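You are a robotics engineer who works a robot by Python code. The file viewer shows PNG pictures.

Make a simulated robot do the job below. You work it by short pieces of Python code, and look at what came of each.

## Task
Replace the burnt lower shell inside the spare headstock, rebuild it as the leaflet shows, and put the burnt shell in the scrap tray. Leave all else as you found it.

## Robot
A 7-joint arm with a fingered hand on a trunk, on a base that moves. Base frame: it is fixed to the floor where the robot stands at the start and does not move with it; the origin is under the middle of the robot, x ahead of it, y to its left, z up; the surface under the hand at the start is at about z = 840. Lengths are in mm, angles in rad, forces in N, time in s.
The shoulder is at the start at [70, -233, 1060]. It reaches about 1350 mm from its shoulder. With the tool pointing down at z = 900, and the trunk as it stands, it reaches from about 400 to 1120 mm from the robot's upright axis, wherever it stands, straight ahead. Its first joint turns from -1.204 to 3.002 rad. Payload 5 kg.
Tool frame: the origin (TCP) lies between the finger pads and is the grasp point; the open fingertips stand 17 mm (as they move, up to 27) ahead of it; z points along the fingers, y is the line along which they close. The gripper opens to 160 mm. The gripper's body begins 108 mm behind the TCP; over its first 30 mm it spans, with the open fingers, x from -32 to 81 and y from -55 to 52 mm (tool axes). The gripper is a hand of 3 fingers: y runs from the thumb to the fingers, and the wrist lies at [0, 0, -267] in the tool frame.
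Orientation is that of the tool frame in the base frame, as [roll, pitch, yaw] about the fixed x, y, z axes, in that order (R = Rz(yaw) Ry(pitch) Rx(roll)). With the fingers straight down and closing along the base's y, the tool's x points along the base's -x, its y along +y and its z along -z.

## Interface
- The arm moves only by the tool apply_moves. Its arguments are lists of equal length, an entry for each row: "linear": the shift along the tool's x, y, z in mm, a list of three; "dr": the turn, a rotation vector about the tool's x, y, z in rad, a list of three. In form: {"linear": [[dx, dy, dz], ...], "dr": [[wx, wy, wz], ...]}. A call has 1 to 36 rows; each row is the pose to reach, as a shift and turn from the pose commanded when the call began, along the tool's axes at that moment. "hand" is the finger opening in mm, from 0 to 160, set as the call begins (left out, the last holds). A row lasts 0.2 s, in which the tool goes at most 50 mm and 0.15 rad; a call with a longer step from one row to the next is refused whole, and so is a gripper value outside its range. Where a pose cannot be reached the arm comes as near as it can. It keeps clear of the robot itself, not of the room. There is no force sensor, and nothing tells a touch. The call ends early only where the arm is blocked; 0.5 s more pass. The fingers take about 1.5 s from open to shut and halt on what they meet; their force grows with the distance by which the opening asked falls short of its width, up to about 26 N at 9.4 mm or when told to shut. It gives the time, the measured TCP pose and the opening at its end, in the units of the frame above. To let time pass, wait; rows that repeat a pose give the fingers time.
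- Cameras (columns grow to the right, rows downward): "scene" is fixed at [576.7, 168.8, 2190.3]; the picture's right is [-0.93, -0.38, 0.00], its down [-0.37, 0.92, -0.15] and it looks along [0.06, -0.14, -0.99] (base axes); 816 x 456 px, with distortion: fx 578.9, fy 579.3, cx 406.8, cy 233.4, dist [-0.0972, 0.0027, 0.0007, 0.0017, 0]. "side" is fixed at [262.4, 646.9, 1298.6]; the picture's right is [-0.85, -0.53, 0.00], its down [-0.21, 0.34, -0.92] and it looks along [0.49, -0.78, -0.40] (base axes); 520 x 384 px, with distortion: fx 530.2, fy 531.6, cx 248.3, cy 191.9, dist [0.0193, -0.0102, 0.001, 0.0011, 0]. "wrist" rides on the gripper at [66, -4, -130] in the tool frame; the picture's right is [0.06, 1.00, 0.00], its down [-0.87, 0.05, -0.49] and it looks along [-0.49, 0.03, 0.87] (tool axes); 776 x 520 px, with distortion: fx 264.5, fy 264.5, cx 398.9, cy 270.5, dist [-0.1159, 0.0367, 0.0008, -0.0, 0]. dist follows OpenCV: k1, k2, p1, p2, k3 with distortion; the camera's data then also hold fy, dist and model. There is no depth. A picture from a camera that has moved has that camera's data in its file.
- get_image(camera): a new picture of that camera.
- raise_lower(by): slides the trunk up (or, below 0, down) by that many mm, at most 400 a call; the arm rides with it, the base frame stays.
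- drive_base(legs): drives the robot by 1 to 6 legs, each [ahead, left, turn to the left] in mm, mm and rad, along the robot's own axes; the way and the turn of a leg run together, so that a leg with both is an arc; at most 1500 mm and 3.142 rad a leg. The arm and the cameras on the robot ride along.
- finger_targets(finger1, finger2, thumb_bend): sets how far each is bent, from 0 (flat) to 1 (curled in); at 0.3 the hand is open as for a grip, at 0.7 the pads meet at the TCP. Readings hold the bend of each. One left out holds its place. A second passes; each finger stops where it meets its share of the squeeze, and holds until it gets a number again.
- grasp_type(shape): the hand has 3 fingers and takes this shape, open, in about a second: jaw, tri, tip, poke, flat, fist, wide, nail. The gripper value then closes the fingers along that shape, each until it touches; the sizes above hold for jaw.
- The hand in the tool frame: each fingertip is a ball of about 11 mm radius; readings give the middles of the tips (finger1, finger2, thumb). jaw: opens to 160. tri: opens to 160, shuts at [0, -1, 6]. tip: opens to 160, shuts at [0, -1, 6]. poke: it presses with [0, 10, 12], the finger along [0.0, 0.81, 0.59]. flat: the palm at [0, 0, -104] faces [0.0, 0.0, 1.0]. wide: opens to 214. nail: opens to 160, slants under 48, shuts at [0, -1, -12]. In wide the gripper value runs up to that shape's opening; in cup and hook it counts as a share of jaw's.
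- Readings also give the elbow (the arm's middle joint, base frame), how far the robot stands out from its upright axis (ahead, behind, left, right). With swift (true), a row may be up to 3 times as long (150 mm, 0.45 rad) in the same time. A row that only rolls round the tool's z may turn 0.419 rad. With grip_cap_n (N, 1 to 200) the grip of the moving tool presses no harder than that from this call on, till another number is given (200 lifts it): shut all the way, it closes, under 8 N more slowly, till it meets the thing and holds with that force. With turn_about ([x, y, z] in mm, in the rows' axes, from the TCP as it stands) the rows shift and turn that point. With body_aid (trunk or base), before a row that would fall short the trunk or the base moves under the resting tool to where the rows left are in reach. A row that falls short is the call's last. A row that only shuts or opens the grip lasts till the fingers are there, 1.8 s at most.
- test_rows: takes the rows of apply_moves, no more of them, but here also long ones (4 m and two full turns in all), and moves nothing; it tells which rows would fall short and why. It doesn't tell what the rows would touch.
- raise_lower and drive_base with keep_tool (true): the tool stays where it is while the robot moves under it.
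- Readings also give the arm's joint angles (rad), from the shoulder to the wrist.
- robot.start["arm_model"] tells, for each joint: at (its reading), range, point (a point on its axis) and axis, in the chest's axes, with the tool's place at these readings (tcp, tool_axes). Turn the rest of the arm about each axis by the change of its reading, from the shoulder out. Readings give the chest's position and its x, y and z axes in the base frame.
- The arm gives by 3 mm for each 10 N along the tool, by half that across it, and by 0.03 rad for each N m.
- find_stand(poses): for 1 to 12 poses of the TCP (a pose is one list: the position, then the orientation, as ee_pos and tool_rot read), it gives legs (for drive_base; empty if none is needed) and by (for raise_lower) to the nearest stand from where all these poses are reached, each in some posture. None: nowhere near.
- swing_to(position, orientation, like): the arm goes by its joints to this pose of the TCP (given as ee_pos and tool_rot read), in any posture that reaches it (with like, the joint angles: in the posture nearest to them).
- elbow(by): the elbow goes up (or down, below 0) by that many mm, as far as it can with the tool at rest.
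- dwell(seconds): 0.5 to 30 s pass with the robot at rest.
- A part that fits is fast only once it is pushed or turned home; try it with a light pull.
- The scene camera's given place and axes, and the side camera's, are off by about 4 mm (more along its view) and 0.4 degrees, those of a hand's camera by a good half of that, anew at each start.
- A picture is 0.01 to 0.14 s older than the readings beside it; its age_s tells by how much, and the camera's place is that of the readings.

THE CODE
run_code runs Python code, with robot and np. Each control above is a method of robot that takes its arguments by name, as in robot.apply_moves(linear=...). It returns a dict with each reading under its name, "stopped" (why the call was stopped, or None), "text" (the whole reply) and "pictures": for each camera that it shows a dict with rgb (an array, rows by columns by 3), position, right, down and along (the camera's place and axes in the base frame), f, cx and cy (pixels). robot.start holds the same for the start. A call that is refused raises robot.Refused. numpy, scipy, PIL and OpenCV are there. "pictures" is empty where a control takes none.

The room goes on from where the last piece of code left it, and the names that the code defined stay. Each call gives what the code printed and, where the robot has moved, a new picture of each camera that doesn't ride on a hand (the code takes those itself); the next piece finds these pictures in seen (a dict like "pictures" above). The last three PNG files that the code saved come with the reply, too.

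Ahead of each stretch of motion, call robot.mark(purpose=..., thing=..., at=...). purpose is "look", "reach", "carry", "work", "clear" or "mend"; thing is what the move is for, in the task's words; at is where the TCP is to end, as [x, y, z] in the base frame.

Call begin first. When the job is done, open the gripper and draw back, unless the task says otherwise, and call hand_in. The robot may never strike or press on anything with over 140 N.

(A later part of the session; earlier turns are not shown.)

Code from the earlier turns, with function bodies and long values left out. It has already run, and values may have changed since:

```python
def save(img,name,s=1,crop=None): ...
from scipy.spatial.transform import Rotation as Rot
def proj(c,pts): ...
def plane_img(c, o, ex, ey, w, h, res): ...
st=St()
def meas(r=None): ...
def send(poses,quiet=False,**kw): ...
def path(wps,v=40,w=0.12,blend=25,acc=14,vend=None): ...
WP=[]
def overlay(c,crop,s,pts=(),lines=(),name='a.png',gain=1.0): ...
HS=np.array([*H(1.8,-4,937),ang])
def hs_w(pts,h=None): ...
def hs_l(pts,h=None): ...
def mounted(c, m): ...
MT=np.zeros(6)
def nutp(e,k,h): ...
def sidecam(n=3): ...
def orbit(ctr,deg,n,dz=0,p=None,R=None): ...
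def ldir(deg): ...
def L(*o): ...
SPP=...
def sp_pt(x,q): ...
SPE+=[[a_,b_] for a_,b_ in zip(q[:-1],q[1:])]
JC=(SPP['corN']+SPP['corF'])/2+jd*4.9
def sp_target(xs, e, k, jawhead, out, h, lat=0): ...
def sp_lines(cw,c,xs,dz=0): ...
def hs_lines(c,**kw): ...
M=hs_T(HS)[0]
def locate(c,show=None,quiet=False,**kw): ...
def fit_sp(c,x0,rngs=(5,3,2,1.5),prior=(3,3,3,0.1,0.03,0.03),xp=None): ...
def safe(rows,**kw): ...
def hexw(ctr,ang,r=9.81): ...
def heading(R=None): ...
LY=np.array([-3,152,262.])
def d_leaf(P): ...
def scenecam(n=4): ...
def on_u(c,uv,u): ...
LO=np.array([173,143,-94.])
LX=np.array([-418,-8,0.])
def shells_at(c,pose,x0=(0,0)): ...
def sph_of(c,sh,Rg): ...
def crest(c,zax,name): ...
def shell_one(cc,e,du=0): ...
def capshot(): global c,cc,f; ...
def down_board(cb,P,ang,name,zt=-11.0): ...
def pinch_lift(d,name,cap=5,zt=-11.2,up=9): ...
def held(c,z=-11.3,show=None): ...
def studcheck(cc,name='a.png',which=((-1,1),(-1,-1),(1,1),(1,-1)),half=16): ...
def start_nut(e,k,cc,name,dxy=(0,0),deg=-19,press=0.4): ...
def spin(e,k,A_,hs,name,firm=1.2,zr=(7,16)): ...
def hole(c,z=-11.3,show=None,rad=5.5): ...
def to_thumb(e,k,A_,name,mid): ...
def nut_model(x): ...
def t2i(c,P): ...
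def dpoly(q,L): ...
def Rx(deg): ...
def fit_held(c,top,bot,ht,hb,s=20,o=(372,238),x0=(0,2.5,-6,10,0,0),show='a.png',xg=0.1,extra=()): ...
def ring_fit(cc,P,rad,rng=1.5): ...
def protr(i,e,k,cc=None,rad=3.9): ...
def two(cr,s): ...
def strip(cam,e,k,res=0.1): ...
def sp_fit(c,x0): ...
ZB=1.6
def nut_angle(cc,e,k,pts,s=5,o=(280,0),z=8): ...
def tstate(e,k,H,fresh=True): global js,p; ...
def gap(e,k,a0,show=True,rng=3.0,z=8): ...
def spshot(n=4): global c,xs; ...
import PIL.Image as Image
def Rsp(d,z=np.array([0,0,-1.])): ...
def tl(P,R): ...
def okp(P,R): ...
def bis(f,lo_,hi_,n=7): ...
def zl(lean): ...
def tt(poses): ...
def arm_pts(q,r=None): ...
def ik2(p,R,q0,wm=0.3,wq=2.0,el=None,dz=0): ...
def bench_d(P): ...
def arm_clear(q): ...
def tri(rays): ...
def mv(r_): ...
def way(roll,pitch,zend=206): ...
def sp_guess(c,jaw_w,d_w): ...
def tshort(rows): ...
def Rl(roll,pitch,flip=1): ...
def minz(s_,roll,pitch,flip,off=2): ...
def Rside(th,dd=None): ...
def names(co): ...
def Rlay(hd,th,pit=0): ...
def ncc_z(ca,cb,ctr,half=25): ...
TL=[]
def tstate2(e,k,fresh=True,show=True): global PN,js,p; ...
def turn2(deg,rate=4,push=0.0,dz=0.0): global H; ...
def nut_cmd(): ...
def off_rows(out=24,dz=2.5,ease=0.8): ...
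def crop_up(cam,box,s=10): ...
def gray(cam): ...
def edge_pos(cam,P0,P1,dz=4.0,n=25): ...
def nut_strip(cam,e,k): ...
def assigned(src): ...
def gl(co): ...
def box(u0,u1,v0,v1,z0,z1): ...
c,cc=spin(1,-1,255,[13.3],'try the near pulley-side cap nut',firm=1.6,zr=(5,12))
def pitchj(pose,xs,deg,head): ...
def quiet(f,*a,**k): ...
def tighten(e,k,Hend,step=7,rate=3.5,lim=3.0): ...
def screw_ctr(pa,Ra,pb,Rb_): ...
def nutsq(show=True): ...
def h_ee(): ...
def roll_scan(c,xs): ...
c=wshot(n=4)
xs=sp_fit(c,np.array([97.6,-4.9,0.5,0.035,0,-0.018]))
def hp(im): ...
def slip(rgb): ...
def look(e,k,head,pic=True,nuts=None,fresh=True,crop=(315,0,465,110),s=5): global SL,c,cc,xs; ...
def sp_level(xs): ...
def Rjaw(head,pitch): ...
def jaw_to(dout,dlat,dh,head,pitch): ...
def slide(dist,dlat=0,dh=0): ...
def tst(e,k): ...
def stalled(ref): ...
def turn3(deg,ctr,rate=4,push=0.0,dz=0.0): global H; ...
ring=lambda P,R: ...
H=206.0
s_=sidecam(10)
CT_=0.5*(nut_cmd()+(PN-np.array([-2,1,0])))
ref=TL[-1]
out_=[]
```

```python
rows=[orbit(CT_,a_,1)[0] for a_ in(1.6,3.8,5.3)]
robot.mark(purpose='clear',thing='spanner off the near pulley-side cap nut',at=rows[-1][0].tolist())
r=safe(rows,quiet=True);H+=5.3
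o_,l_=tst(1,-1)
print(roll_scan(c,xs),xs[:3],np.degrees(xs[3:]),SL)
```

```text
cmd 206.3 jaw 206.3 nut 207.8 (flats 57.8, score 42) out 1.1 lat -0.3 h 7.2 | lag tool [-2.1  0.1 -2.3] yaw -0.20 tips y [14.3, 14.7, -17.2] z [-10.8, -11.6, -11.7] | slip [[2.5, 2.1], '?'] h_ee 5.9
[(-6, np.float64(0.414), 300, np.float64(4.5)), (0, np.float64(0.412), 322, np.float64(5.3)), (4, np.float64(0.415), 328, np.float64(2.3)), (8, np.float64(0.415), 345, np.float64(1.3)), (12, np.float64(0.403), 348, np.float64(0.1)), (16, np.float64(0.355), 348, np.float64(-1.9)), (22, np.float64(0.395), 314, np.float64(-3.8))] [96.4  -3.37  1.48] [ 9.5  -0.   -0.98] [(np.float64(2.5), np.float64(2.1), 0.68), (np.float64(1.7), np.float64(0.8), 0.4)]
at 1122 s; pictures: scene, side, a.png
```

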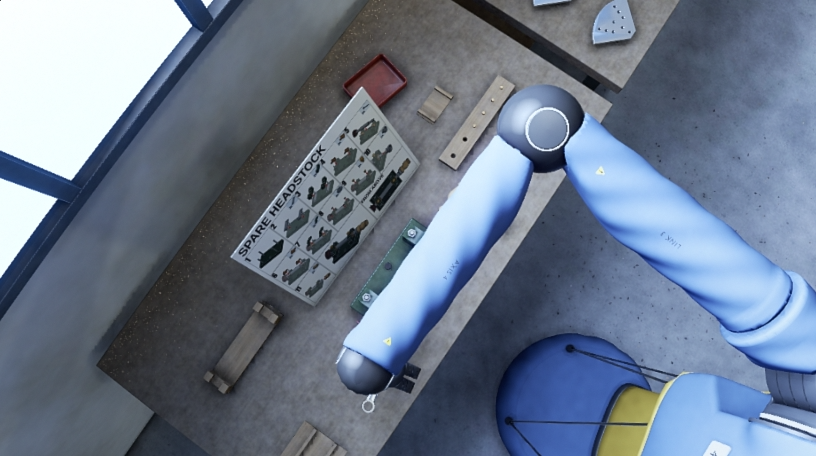

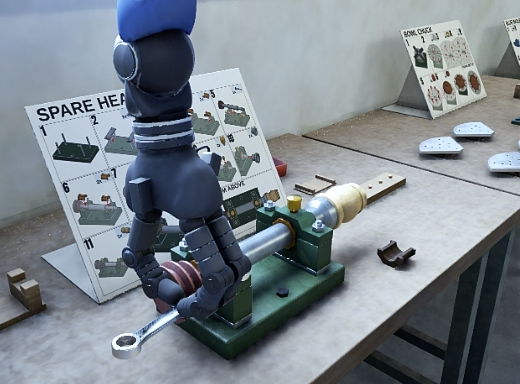

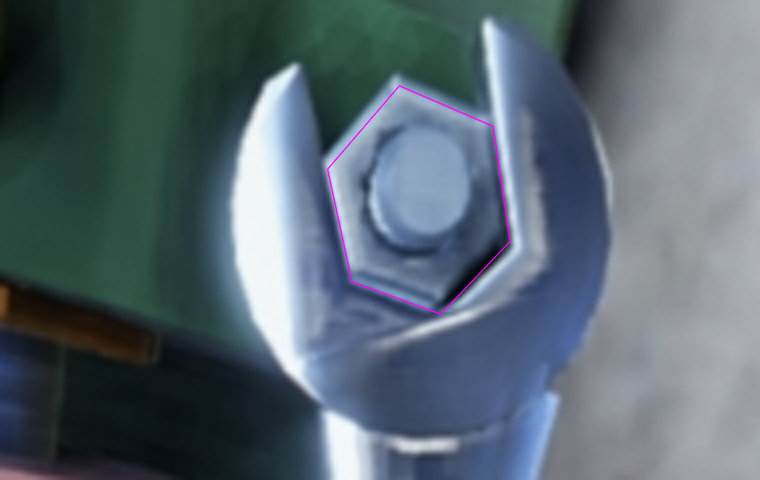

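```python
print(SPP);print('leaf',hs_l(LO),LX@M,LY@M)
cw=locate(mounted(WP[-6],MT),quiet=True,nuts=())
def circ(u,r,n=48): return hs_w(np.array([[u,r*np.cos(t),-15+r*np.sin(t)] for t in np.linspace(-0.6,np.pi+0.3,n)]))
overlay(cw,(150,0,420,260),4,lines=[proj(cw,circ(u,37.5)) for u in(119,157)]+hs_lines(cw,nuts=()),name='a.png')
cw2=locate(mounted(WP[-3],MT),quiet=True,nuts=())
overlay(cw2,(150,0,420,260),4,lines=[proj(cw2,circ(u,37.5)) for u in(119,157)]+hs_lines(cw2,nuts=()),name='b.png')
```

```text
{'tipN': array([-495.53,  184.01,  -79.3 ]), 'tipF': array([-490.47,  202.51,  -79.3 ]), 'corN': array([-477.42,  180.07,  -79.3 ]), 'corF': array([-472.82,  196.99,  -79.3 ]), 'sh': array([-463.74,  172.95,  -81.  ]), 'one': array([-433.59,  187.15,  -80.  ]), 'ring': array([-295.9,  188.9,  -78.2]), 'back': array([-458.77,  189.46,  -79.3 ]), 'G': array([-354.38,  188.03,  -80.  ]), 'E': array([-401.15,  187.85,  -80.  ])}
leaf [  -38.18  -433.18 -1029.05] [ -97.57 -406.53    0.  ] [147.81 -35.57 262.  ]
at 1122 s; pictures: a.png, b.png
```

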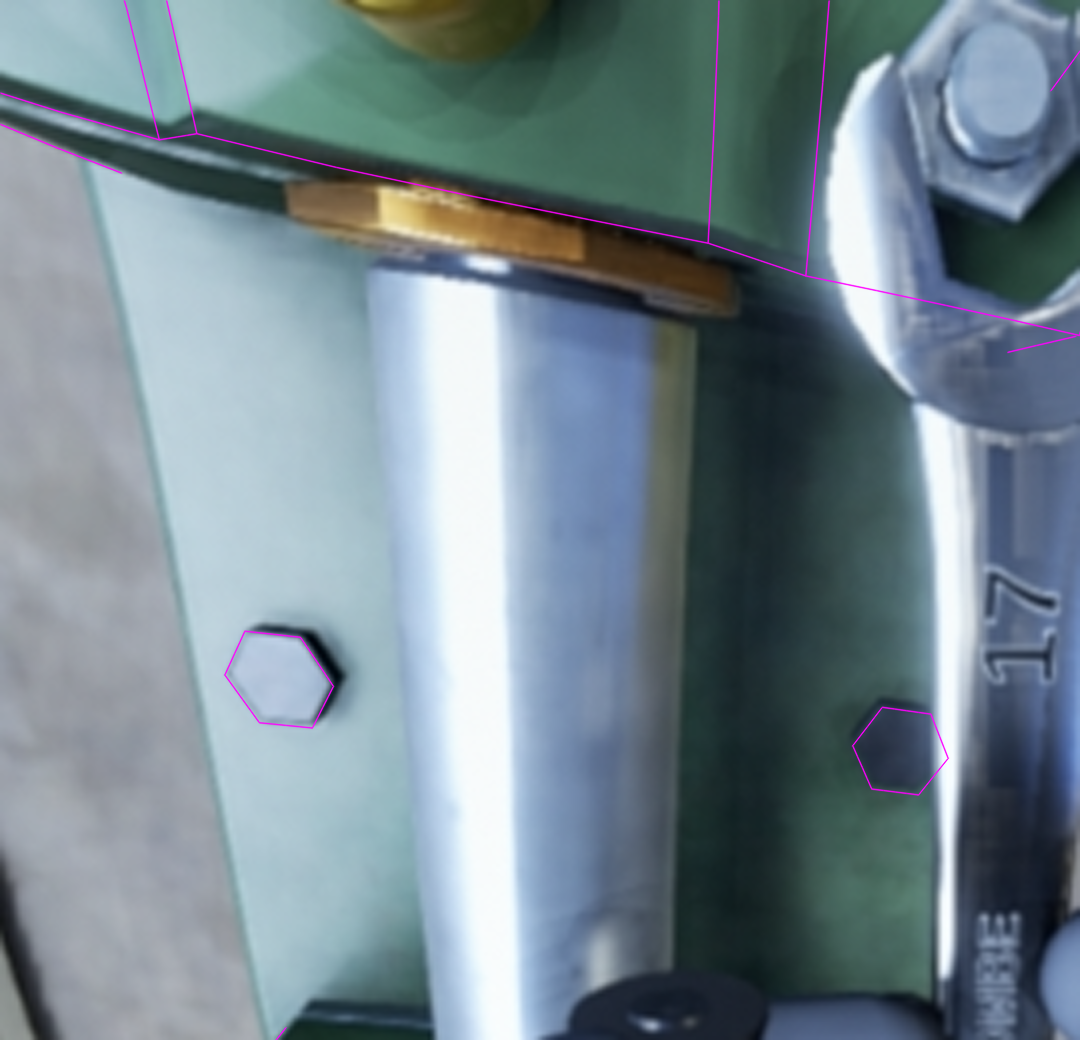

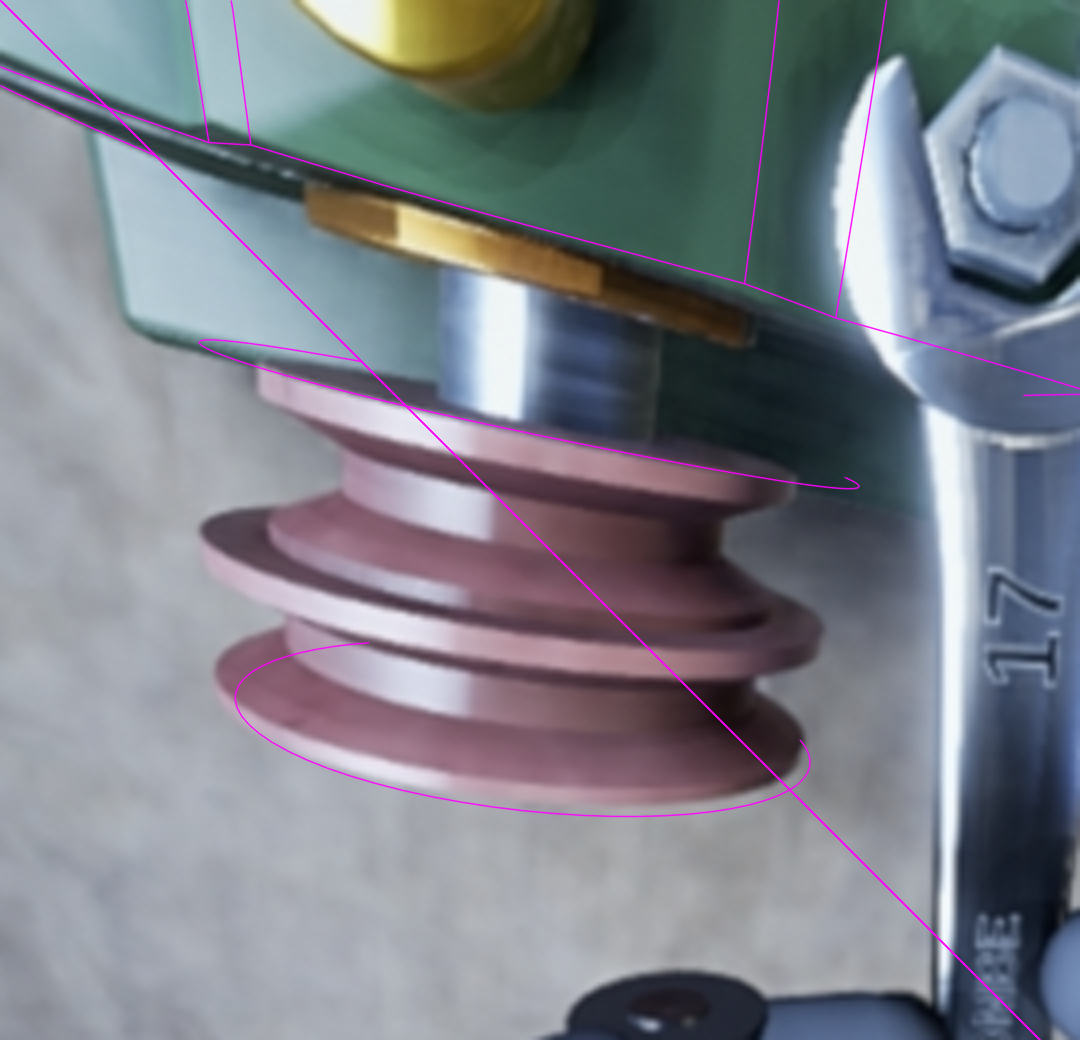

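```python
print(LO,LX,LY)
def sp_cloud():
    pts={}
    hd=[SPP['tipF']]+[e[0] for e in SPE[0:6]]+[SPE[5][1]];hn=[SPP['tipN']]+[e[0] for e in SPE[6:12]]+[SPE[11][1]]
    def dens(L,n=4): return np.concatenate([np.linspace(a,b,n) for a,b in zip(L[:-1],L[1:])])
    Hh=np.concatenate([dens(hd),dens(hn),dens([SPP['tipF'],SPP['corF']]),dens([SPP['tipN'],SPP['corN']])])
    pts['head']=np.concatenate([np.c_[Hh[:,:2],np.full(len(Hh),z)] for z in(-86.1,-79.3)])
    Sh=np.concatenate([dens([e[0] for e in SPE[12:18]]+[SPE[17][1]],10),dens([e[0] for e in SPE[18:24]]+[SPE[23][1]],10)])
    pts['shank']=np.concatenate([np.c_[Sh[:,:2],np.full(len(Sh),z)] for z in(-85.2,-80)])
    t=np.linspace(0,2*np.pi,36);Rg=np.c_[-294.5+14.5*np.cos(t),189+14.5*np.sin(t)]
    pts['ring']=np.concatenate([np.c_[Rg,np.full(36,z)] for z in(-87.5,-78)])
    return pts
SPC=sp_cloud()
def sp_place(e,k,head,out,h,pitch,lat=0):
    "spanner's points in the headstock's frame, and the hand's pose"
    xl=sp_level(xs);P,R=pitchj(sp_target(xl,e,k,head,out,h,lat),xl,pitch,head)
    return {n:np.array([hs_l(P+R@sp_pt(xl,q)) for q in Q]) for n,Q in SPC.items()},P,R
def d_obs(Q):
    u,v,z=Q.T;av=np.abs(v);du=np.abs(np.abs(u)-84.9)-16.9
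    slope=((av-31.1)*13+(z)*9.15)/np.hypot(13,9.15)
    hump=np.maximum(np.maximum(slope,z-13),du)
    flat=np.maximum(np.maximum(z,du),av-62)
    rr=np.hypot(v,z+15)
    pul=np.minimum(np.maximum(rr-32,np.abs(u-127)-8),np.maximum(rr-37.5,np.abs(u-145.5)-11.5))
    pul1=np.maximum(rr-37.5,np.abs(u-138)-19)
    oil=np.maximum(np.hypot(np.abs(u)-84.9,v)-11,z-37)
    stud=np.maximum(np.hypot(u-84.9,v-48)-5,z-15)
    return dict(hump=hump.min(),flat=flat.min(),pul=pul.min(),pul1=pul1.min(),oil=oil.min(),leaf=d_leaf(Q).min(),studPf=stud.min())
def clr(e,k,head,out,h,pitch):
    S_,P,R=sp_place(e,k,head,out,h,pitch);Q=np.concatenate(list(S_.values()))
    return {k_:round(float(x),1) for k_,x in d_obs(Q).items()}
for hd_,pt,h_ in((174,8,7),(180,10,7.2),(184,10,7.2),(184,14,7.6),(188,14,7.6)):
    for o_ in(1.5,8,15,22):
        print('Pf',hd_,pt,o_,clr(1,1,hd_,o_,h_,pt))
for e in(1,-1):
  for hd_ in(140,132,126,122):
    for pt in(10,14,18):
        print(e,hd_,pt,clr(e,1,hd_,1.5,7.6,pt))
```

```text
[173. 143. -94.] [-418.   -8.    0.] [ -3. 152. 262.]
Pf 174 8 1.5 {'hump': -0.5, 'flat': 1.7, 'pul': 13.5, 'pul1': 8.8, 'oil': 17.3, 'leaf': 97.5, 'studPf': 4.0}
Pf 174 8 8 {'hump': 0.0, 'flat': 1.7, 'pul': 9.9, 'pul1': 7.2, 'oil': 18.3, 'leaf': 98.5, 'studPf': 4.3}
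Pf 174 8 15 {'hump': 0.6, 'flat': 1.7, 'pul': 7.5, 'pul1': 4.3, 'oil': 20.9, 'leaf': 99.6, 'studPf': 4.6}
Pf 174 8 22 {'hump': 1.5, 'flat': 1.7, 'pul': 5.3, 'pul1': 1.6, 'oil': 23.8, 'leaf': 100.8, 'studPf': 7.5}
Pf 180 10 1.5 {'hump': -0.4, 'flat': 1.4, 'pul': 11.9, 'pul1': 7.9, 'oil': 17.1, 'leaf': 109.8, 'studPf': 4.0}
Pf 180 10 8 {'hump': -0.4, 'flat': 1.4, 'pul': 9.7, 'pul1': 6.4, 'oil': 17.6, 'leaf': 110.7, 'studPf': 4.3}
Pf 180 10 15 {'hump': -0.4, 'flat': 1.4, 'pul': 6.4, 'pul1': 3.8, 'oil': 19.2, 'leaf': 111.5, 'studPf': 4.6}
Pf 180 10 22 {'hump': 0.1, 'flat': 1.4, 'pul': 4.2, 'pul1': 0.6, 'oil': 21.8, 'leaf': 111.6, 'studPf': 7.4}
Pf 184 10 1.5 {'hump': -0.3, 'flat': 1.4, 'pul': 11.0, 'pul1': 7.3, 'oil': 16.9, 'leaf': 111.3, 'studPf': 4.0}
Pf 184 10 8 {'hump': -0.7, 'flat': 1.4, 'pul': 9.2, 'pul1': 5.1, 'oil': 17.3, 'leaf': 111.8, 'studPf': 4.3}
Pf 184 10 15 {'hump': -1.1, 'flat': 1.4, 'pul': 6.1, 'pul1': 3.3, 'oil': 18.1, 'leaf': 112.3, 'studPf': 4.6}
Pf 184 10 22 {'hump': -0.8, 'flat': 1.4, 'pul': 3.5, 'pul1': 0.0, 'oil': 20.4, 'leaf': 112.9, 'studPf': 7.4}
Pf 184 14 1.5 {'hump': -0.1, 'flat': 0.9, 'pul': 11.7, 'pul1': 8.1, 'oil': 16.9, 'leaf': 111.5, 'studPf': 4.1}
Pf 184 14 8 {'hump': -0.5, 'flat': 0.9, 'pul': 10.1, 'pul1': 5.8, 'oil': 17.3, 'leaf': 112.0, 'studPf': 4.3}
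Pf 184 14 15 {'hump': -0.9, 'flat': 0.9, 'pul': 6.9, 'pul1': 3.7, 'oil': 18.1, 'leaf': 112.5, 'studPf': 4.6}
Pf 184 14 22 {'hump': -0.9, 'flat': 0.9, 'pul': 3.6, 'pul1': -0.0, 'oil': 20.4, 'leaf': 113.1, 'studPf': 7.4}
Pf 188 14 1.5 {'hump': -0.1, 'flat': 0.9, 'pul': 11.3, 'pul1': 7.5, 'oil': 16.8, 'leaf': 111.6, 'studPf': 4.1}
Pf 188 14 8 {'hump': -0.8, 'flat': 0.9, 'pul': 9.4, 'pul1': 5.0, 'oil': 16.6, 'leaf': 112.5, 'studPf': 4.3}
Pf 188 14 15 {'hump': -1.6, 'flat': 0.9, 'pul': 6.5, 'pul1': 3.1, 'oil': 17.2, 'leaf': 113.5, 'studPf': 4.6}
Pf 188 14 22 {'hump': -1.7, 'flat': 0.9, 'pul': 3.2, 'pul1': -0.4, 'oil': 18.8, 'leaf': 114.4, 'studPf': 7.4}
1 140 10 {'hump': 0.4, 'flat': 1.8, 'pul': 14.5, 'pul1': 12.6, 'oil': 18.4, 'leaf': 10.1, 'studPf': 4.0}
1 140 14 {'hump': 0.1, 'flat': 0.9, 'pul': 14.8, 'pul1': 13.1, 'oil': 18.3, 'leaf': 14.8, 'studPf': 4.1}
1 140 18 {'hump': -0.1, 'flat': 0.0, 'pul': 14.7, 'pul1': 13.2, 'oil': 18.3, 'leaf': 20.8, 'studPf': 4.1}
1 132 10 {'hump': 0.6, 'flat': 1.8, 'pul': 15.0, 'pul1': 13.4, 'oil': 18.7, 'leaf': -1.9, 'studPf': 4.0}
1 132 14 {'hump': 0.4, 'flat': 0.9, 'pul': 14.9, 'pul1': 13.3, 'oil': 18.6, 'leaf': -1.2, 'studPf': 4.1}
1 132 18 {'hump': 0.2, 'flat': 0.0, 'pul': 14.8, 'pul1': 13.3, 'oil': 18.7, 'leaf': 7.3, 'studPf': 4.1}
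1 126 10 {'hump': 0.9, 'flat': 1.8, 'pul': 15.2, 'pul1': 13.5, 'oil': 19.2, 'leaf': -1.7, 'studPf': 4.0}
1 126 14 {'hump': 0.7, 'flat': 0.9, 'pul': 15.0, 'pul1': 13.4, 'oil': 19.1, 'leaf': -1.9, 'studPf': 4.1}
1 126 18 {'hump': 0.5, 'flat': 0.0, 'pul': 15.0, 'pul1': 13.3, 'oil': 19.1, 'leaf': 0.6, 'studPf': 4.1}
1 122 10 {'hump': 1.2, 'flat': 1.8, 'pul': 14.7, 'pul1': 13.3, 'oil': 19.6, 'leaf': -1.9, 'studPf': 4.0}
1 122 14 {'hump': 1.0, 'flat': 0.9, 'pul': 14.9, 'pul1': 13.2, 'oil': 19.6, 'leaf': -1.9, 'studPf': 4.1}
1 122 18 {'hump': 0.8, 'flat': 0.0, 'pul': 15.1, 'pul1': 13.5, 'oil': 19.6, 'leaf': -1.9, 'studPf': 4.1}
-1 140 10 {'hump': 0.4, 'flat': 1.8, 'pul': 122.0, 'pul1': 119.4, 'oil': 18.4, 'leaf': -0.2, 'studPf': 123.2}
-1 140 14 {'hump': 0.1, 'flat': 0.9, 'pul': 123.3, 'pul1': 120.7, 'oil': 18.3, 'leaf': 7.6, 'studPf': 123.6}
-1 140 18 {'hump': -0.1, 'flat': 0.0, 'pul': 125.0, 'pul1': 122.5, 'oil': 18.3, 'leaf': 15.7, 'studPf': 124.0}
-1 132 10 {'hump': 0.6, 'flat': 1.8, 'pul': 134.9, 'pul1': 133.0, 'oil': 18.7, 'leaf': -1.7, 'studPf': 135.0}
-1 132 14 {'hump': 0.4, 'flat': 0.9, 'pul': 136.2, 'pul1': 134.2, 'oil': 18.6, 'leaf': -1.9, 'studPf': 135.2}
-1 132 18 {'hump': 0.2, 'flat': 0.0, 'pul': 137.5, 'pul1': 135.8, 'oil': 18.7, 'leaf': 4.5, 'studPf': 135.6}
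-1 126 10 {'hump': 0.9, 'flat': 1.8, 'pul': 145.6, 'pul1': 144.4, 'oil': 19.2, 'leaf': -1.9, 'studPf': 141.4}
-1 126 14 {'hump': 0.7, 'flat': 0.9, 'pul': 146.6, 'pul1': 145.5, 'oil': 19.1, 'leaf': -1.8, 'studPf': 141.6}
-1 126 18 {'hump': 0.5, 'flat': 0.0, 'pul': 148.0, 'pul1': 147.0, 'oil': 19.1, 'leaf': -1.9, 'studPf': 141.9}
-1 122 10 {'hump': 1.2, 'flat': 1.8, 'pul': 153.4, 'pul1': 151.9, 'oil': 19.6, 'leaf': -1.8, 'studPf': 143.5}
-1 122 14 {'hump': 1.0, 'flat': 0.9, 'pul': 154.3, 'pul1': 152.9, 'oil': 19.6, 'leaf': -1.9, 'studPf': 143.5}
-1 122 18 {'hump': 0.8, 'flat': 0.0, 'pul': 155.6, 'pul1': 153.9, 'oil': 19.6, 'leaf': -1.6, 'studPf': 143.5}
at 1122 s; pictures: none, as the robot has not moved
```

```python
p0=st.p.copy();Hd=207.0
robot.mark(purpose='clear',thing='spanner off the near pulley-side cap nut',at=(p0-ldir(Hd)*25).tolist())
r=send([(p0-ldir(Hd)*k_+[0,0,k_*0.06],st.R) for k_ in(1.5,4,6.5,8)],quiet=True)
js,p=nutsq();print(SL,h_ee())
Hn=174.0
up=pitchj(sp_target(sp_level(xs),1,1,Hn,21,42),xs,12,Hn)
print(hs_l(up[0]),heading(up[1])%360)
for hd_,pt in((174,12),(191,16),(160,16),(131,18)):
    S_,P,R=sp_place(1,1,hd_,1.5,7.8,pt);print(hd_,tshort([(P,R)]))
for hd_,pt in((167,12),(191,16),(131,18)):
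    S_,P,R=sp_place(-1,1,hd_,1.5,7.8,pt);print(hd_,tshort([(P,R)]))
```

```text
xs [96.5 -4.7  1.5] [ 9.5 -0.  -1.1] jaw [ 8.4  2.5  7.7 -0. ] tips [[15.5, 14.3, -10.8], [-14.0, 14.7, -11.6], [-0.5, -17.2, -11.7]] 7.1 ee z 15.3
[(np.float64(2.9), np.float64(2.1), 0.75), (np.float64(1.6), np.float64(0.8), 0.34)] 8.061489733032635
[194.29  81.81  63.61] 69.8737849257084
174 ok
191 ok
160 ok
131 ok
167 ok
191 ok
131 ok
at 1125 s; pictures: scene, side, a.png
```

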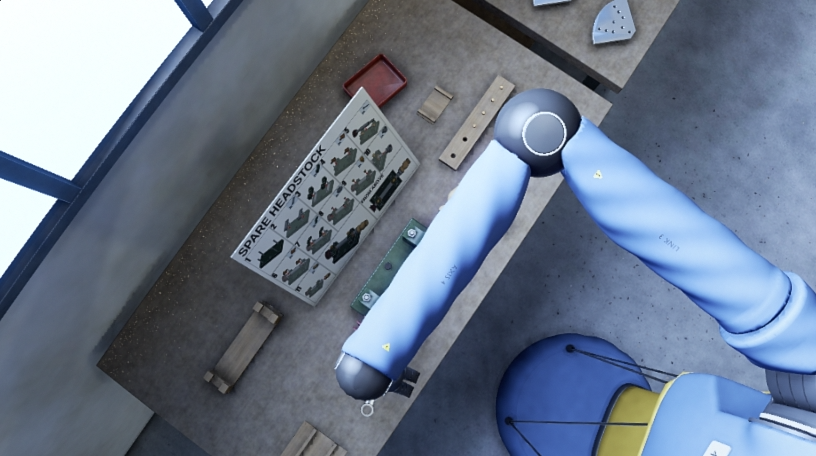

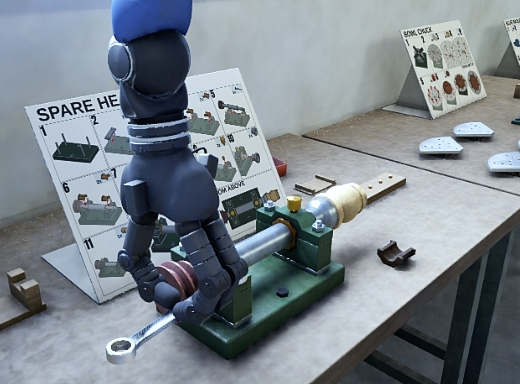

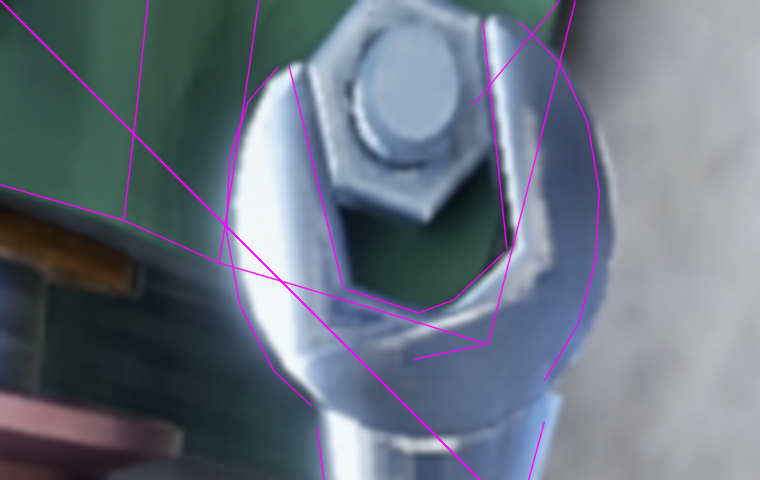

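```python
REF=c['rgb'].copy()
x0=np.array([96.4,-3.4,1.5,np.radians(9.5),0,np.radians(-1.0)])
xs,uv,ln,md=fit_sp(c,x0,rngs=(2,1.5,1.2),prior=(0.5,1.5,0.15,0.001,0.001,0.01),xp=x0);print(xs[:3],np.degrees(xs[3:]),md);XS0=xs.copy()
p1=st.p.copy()
up=pitchj(sp_target(sp_level(xs),1,1,Hn,21,40),xs,12,Hn)
rows=[(p1-ldir(Hd)*k_+[0,0,z_],st.R) for k_,z_ in((3,0.1),(8,0.4),(13,1),(17,2.5))]
pe_=rows[-1][0];stp=st.p;st.p=pe_
def jpose(u,v,h,head,pitch):
    R=Rjaw(head,pitch);return hs_w([u,v,h])-R@sp_pt(xs,JC),R
rows+=path([(*jpose(116,-60,40,205,5),14),(*jpose(122,-20,50,194,8),22),(*jpose(118,30,48,180,11),20),(up[0],up[1],14)],v=22,acc=6,blend=16,w=0.09)
st.p=stp
def cloud_at(P,R): return np.array([hs_l(P+R@sp_pt(xs,q)) for Q in SPC.values() for q in Q[::2]])
for P,R2 in rows:
    d_=d_obs(cloud_at(P,R2));print(np.round(hs_l(P+R2@sp_pt(xs,JC))).astype(int).tolist(),round(d_['pul1']),round(d_['oil']),end=' | ')
robot.mark(purpose='carry',thing='spanner to the far pulley-side cap nut',at=up[0].tolist())
r=safe(rows,hand=0,grip_cap_n=22);H=Hn;E0,K0=1,1;PITCH=12
js,p=look(1,1,H,nuts=(),crop=(280,0,520,140),pic=False)
print('ee z',st.last['ee_pos'][2]-HS[2],h_ee())
g=gap(1,1,26)
```

```text
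[96.5  -3.65  1.5 ] [ 9.5  -0.   -1.35] 0.4018957358980494
[95, -54, 4] 7 25 | [100, -56, 4] 6 29 | [104, -58, 5] 8 32 | [108, -60, 6] 8 35 | [109, -60, 11] 10 35 | [111, -60, 21] 15 36 | [114, -59, 33] 22 37 | [116, -54, 40] 25 34 | [118, -42, 44] 23 25 | [120, -28, 48] 22 17 | [121, -15, 50] 22 14 | [120, -2, 49] 22 12 | [119, 11, 49] 20 9 | [118, 24, 48] 20 11 | [115, 33, 46] 20 15 | [111, 41, 43] 20 18 | [107, 47, 41] 21 21 | [106, 50, 40] 21 23 | t 1129.5 pos [724.8 259.9 997.9] H [196.02  76.44 997.9 ] err [-2.29  1.13  1.46] rot err [-0.7 -5.4 -3.1] open 7.1 stop None
   tips [[15.5, 14.3, -10.8], [-14.0, 14.7, -11.6], [-0.5, -17.2, -11.7]] q [1.712, 0.407, -1.831, 1.534, -1.138, 0.278, 0.192]
spanner in hand [96.46 -3.95  1.48] [ 9.5  -0.01 -1.29] 0.3 251 slip px [(np.float64(-2.4), np.float64(0.3), 0.34), (np.float64(-0.5), np.float64(0.2), 0.32)]
  fit: tcp shift [-1.16  1.43  0.41] rot [-1.31 -1.07  0.81] n 36 md 0.23
jaw: out, lateral, height, angle [21.18 -0.28 44.23 -0.29]
ee z 62.854076806148214 42.80533316051103
  nut flats 21.8 (score 29, off [ 1.1 -2.2]) -> jaw heading wanted 171.8; out, lat, h, angle [21.34 -0.42 43.77  1.88] ee z 62.9
at 1129 s; pictures: scene, side, a.png
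```

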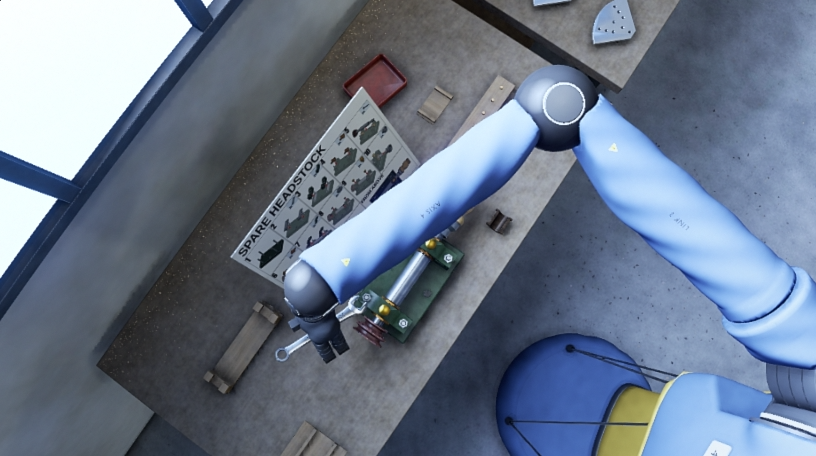

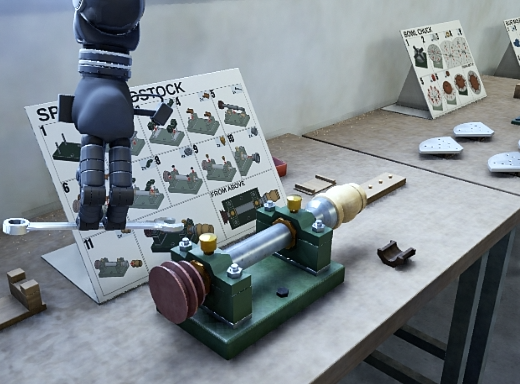

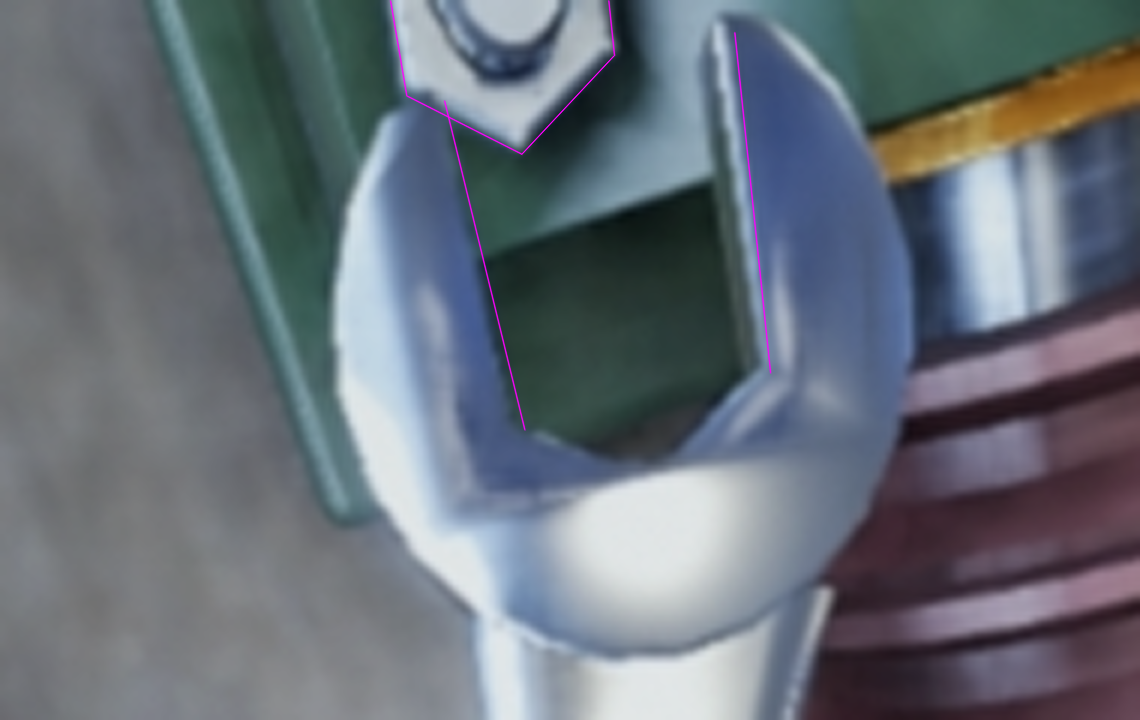

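```python
s_=sidecam(12);overlay(s_,(0,200,230,280),7,lines=sp_lines(cc,s_,xs,ZB),name='b.png')
save(s_['rgb'],'a.png',7,(0,200,230,280))
sc2=scenecam(12)
save(np.concatenate([plane_img(sc2,nutp(e,k,8)+M[:,0]*-18+M[:,1]*18,M[:,0],-M[:,1],36,36,0.1) for e,k in((1,-1),(1,1),(-1,-1))],1).astype(np.uint8),'c.png',1)
```

```text
at 1129 s; pictures: b.png, a.png, c.png
```

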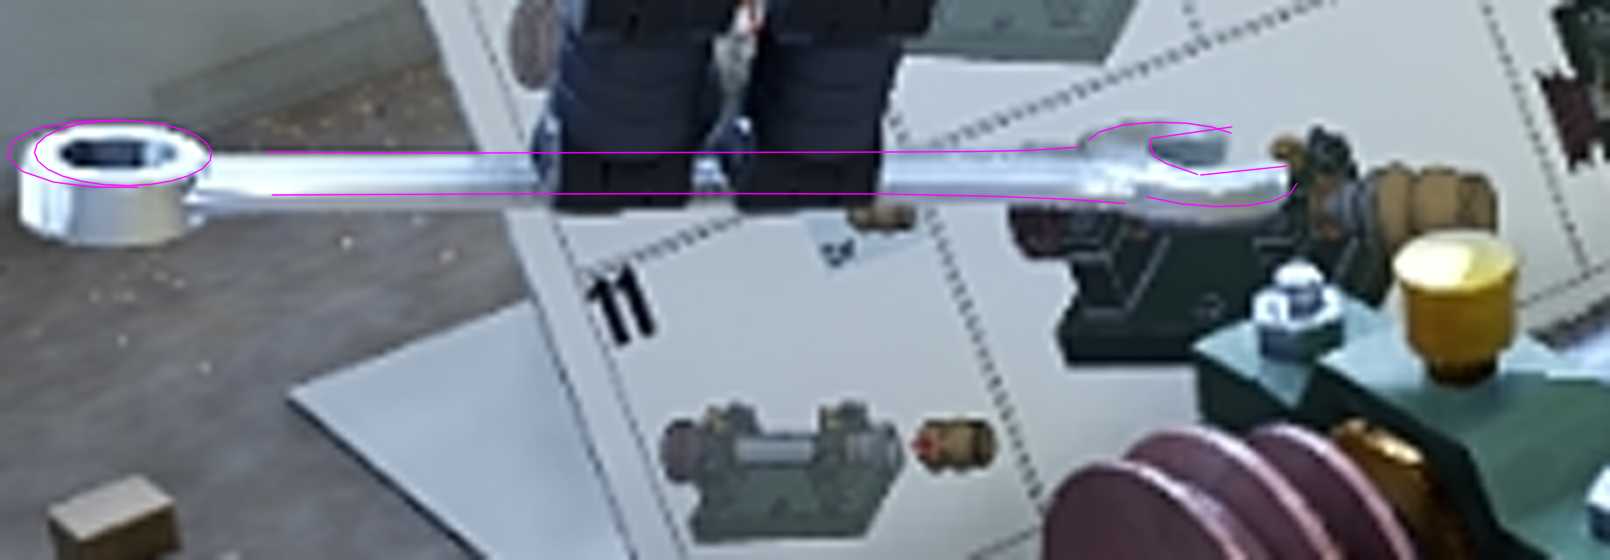

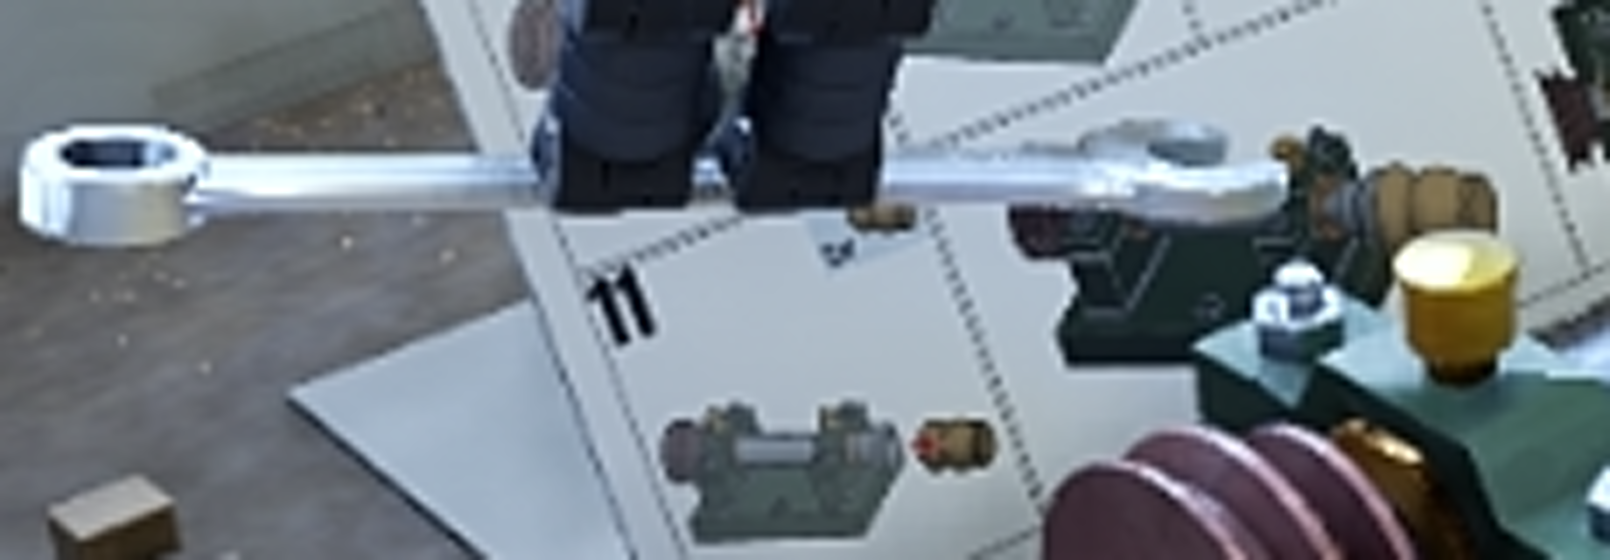

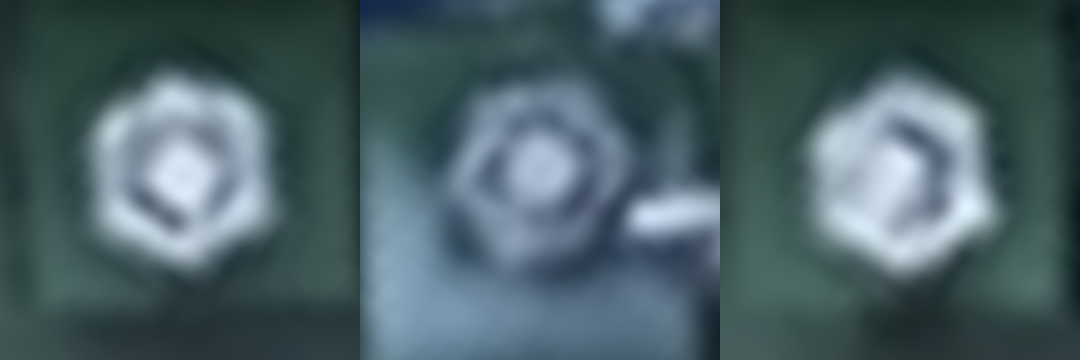

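```python
H=174.0
t1=jaw_to(0.8,0.3,10.8-43.6,H,PITCH)
print(hs_l(t1[0]),np.degrees(Rot.from_matrix(t1[1]@st.R.T).magnitude()))
robot.mark(purpose='work',thing='spanner on the far pulley-side cap nut',at=t1[0].tolist())
r=safe(path([(t1[0]+[0,0,16],t1[1],10),(t1[0]+[0,0,6],t1[1],8),(t1[0],t1[1],4)],v=12,w=0.05,acc=5,blend=5),quiet=True)
js,p=look(1,1,H,nuts=(),crop=(280,0,520,140),pic=False)
print('ee z',st.last['ee_pos'][2]-HS[2],h_ee())
g=gap(1,1,24)
s_=sidecam(10);overlay(s_,(130,220,230,280),12,lines=sp_lines(cc,s_,xs,ZB),name='b.png')
```

```text
[194.66  83.42  28.59] 0.060627873482109754
spanner in hand [96.45 -3.96  1.48] [ 9.5  -0.01 -1.33] 0.33 260 slip px [(np.float64(-2.5), np.float64(0.0), 0.33), (np.float64(-0.4), np.float64(0.3), 0.26)]
  fit: tcp shift [ 0.08 -3.2   0.19] rot [1.02 2.35 0.96] n 37 md 0.13
jaw: out, lateral, height, angle [22.92 -4.03 11.26 -0.22]
ee z 30.654076806148282 10.610532933593367
  nut flats 27.9 (score 18, off [0.9 0.1]) -> jaw heading wanted 177.9; out, lat, h, angle [22.28  0.61 11.03 -4.1 ] ee z 30.7
at 1131 s; pictures: scene, side, a.png, b.png
```

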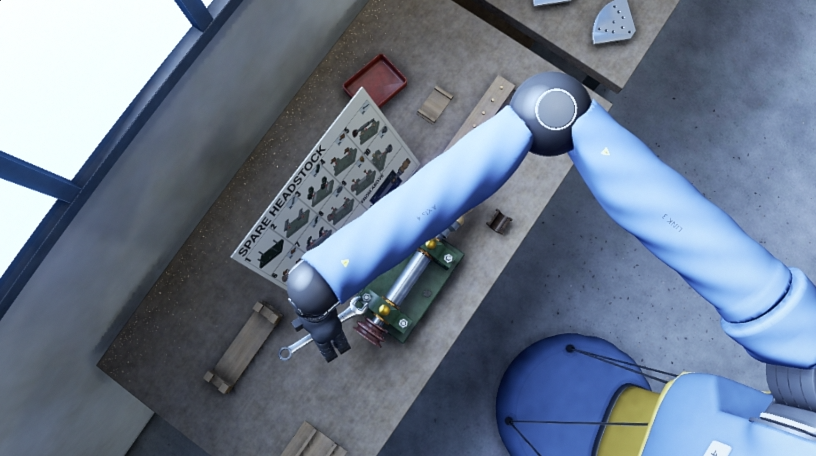

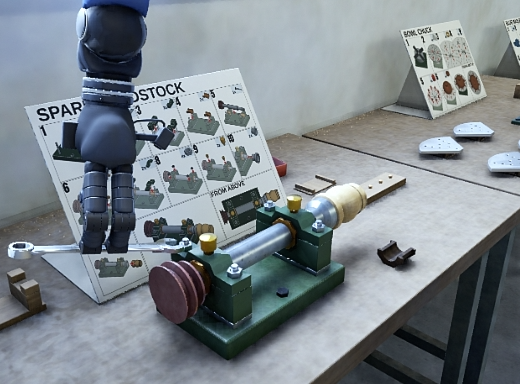

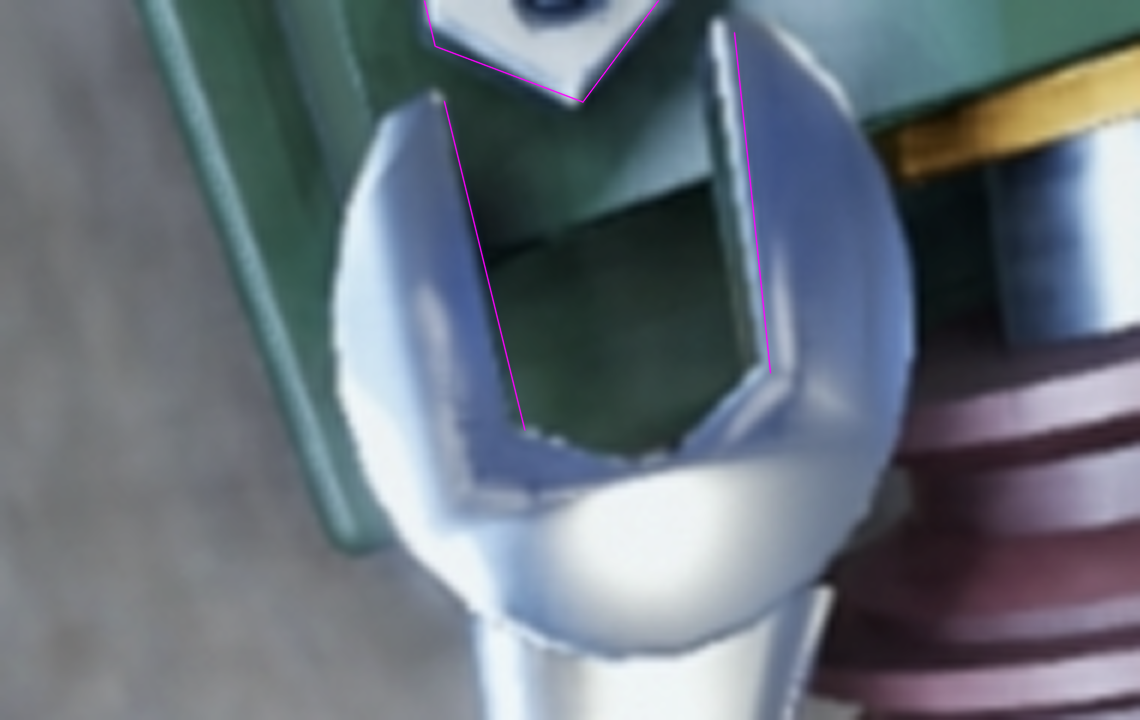

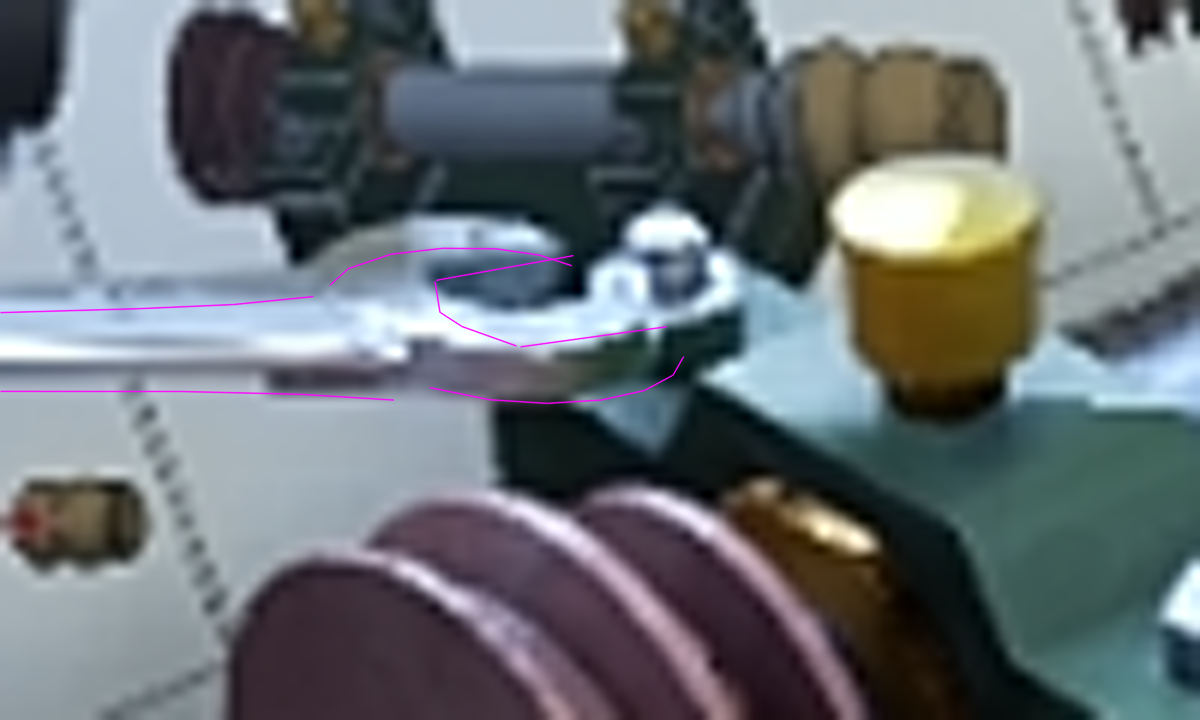

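```python
def side_jaw(e,k,crop,name='b.png',s=12,n=10):
    s_=sidecam(n)
    pe,Re=meas();ck=dict(tcp=pe,R=Re)
    hx=lambda z:proj(s_,hexw(nutp(e,k,z),H%60))
    overlay(s_,crop,s,lines=sp_lines(ck,s_,xs,ZB)+[hx(8),hx(0)],name=name);return s_
s_=side_jaw(1,1,(140,225,215,270),s=16)
```

```text
at 1131 s; pictures: b.png
```

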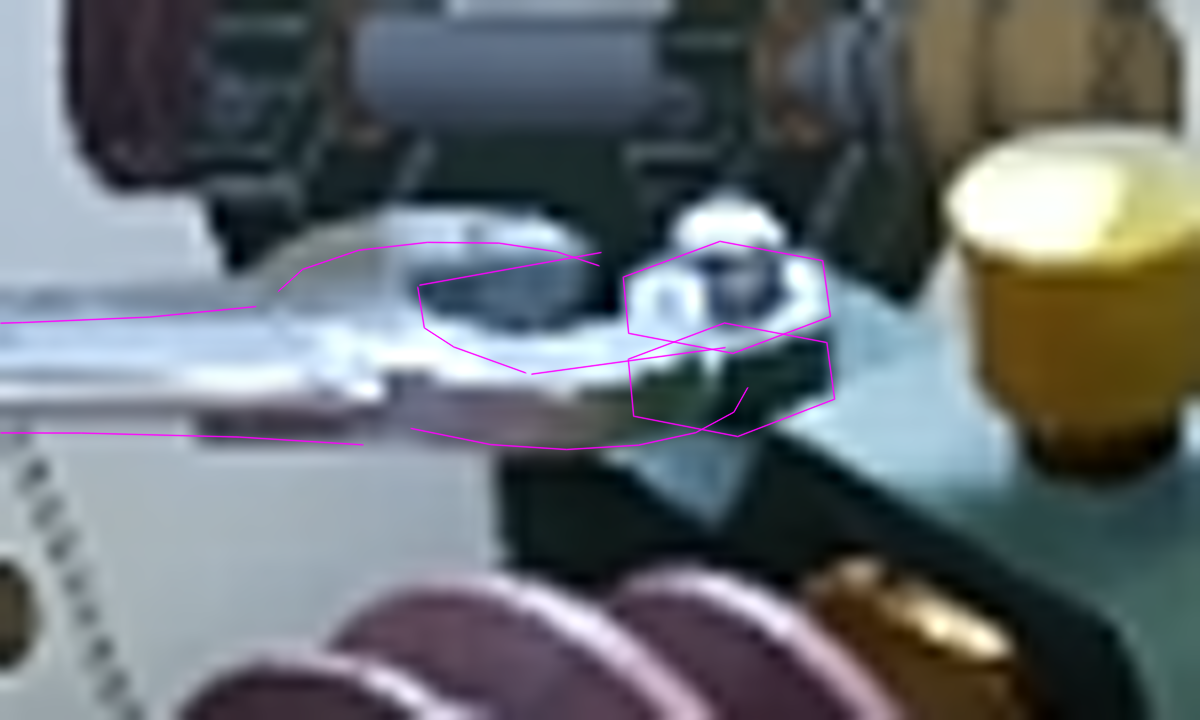

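```python
def side_h(e,k,out,hs_,crop,s=12,lat=0,s_=None):
    s_=s_ or sidecam(12);ims=[]
    for h_ in hs_:
        J=nutp(e,k,h_)-ldir(H)*out+ldir(H+90)*lat
        ck=dict(R=st.R,tcp=J-[0,0,ZB]-st.R@sp_pt(xs,JC))
        overlay(s_,crop,s,lines=sp_lines(ck,s_,xs,ZB)+[proj(s_,hexw(nutp(e,k,8),H%60))],name='t.png');ims.append(np.array(Image.open('t.png')))
    Image.fromarray(np.vstack(ims)).save('b.png')
side_h(1,1,22.3,(11,12.5,14),(110,232,205,258),s=14,s_=s_)
```

```text
at 1131 s; pictures: t.png, b.png
```

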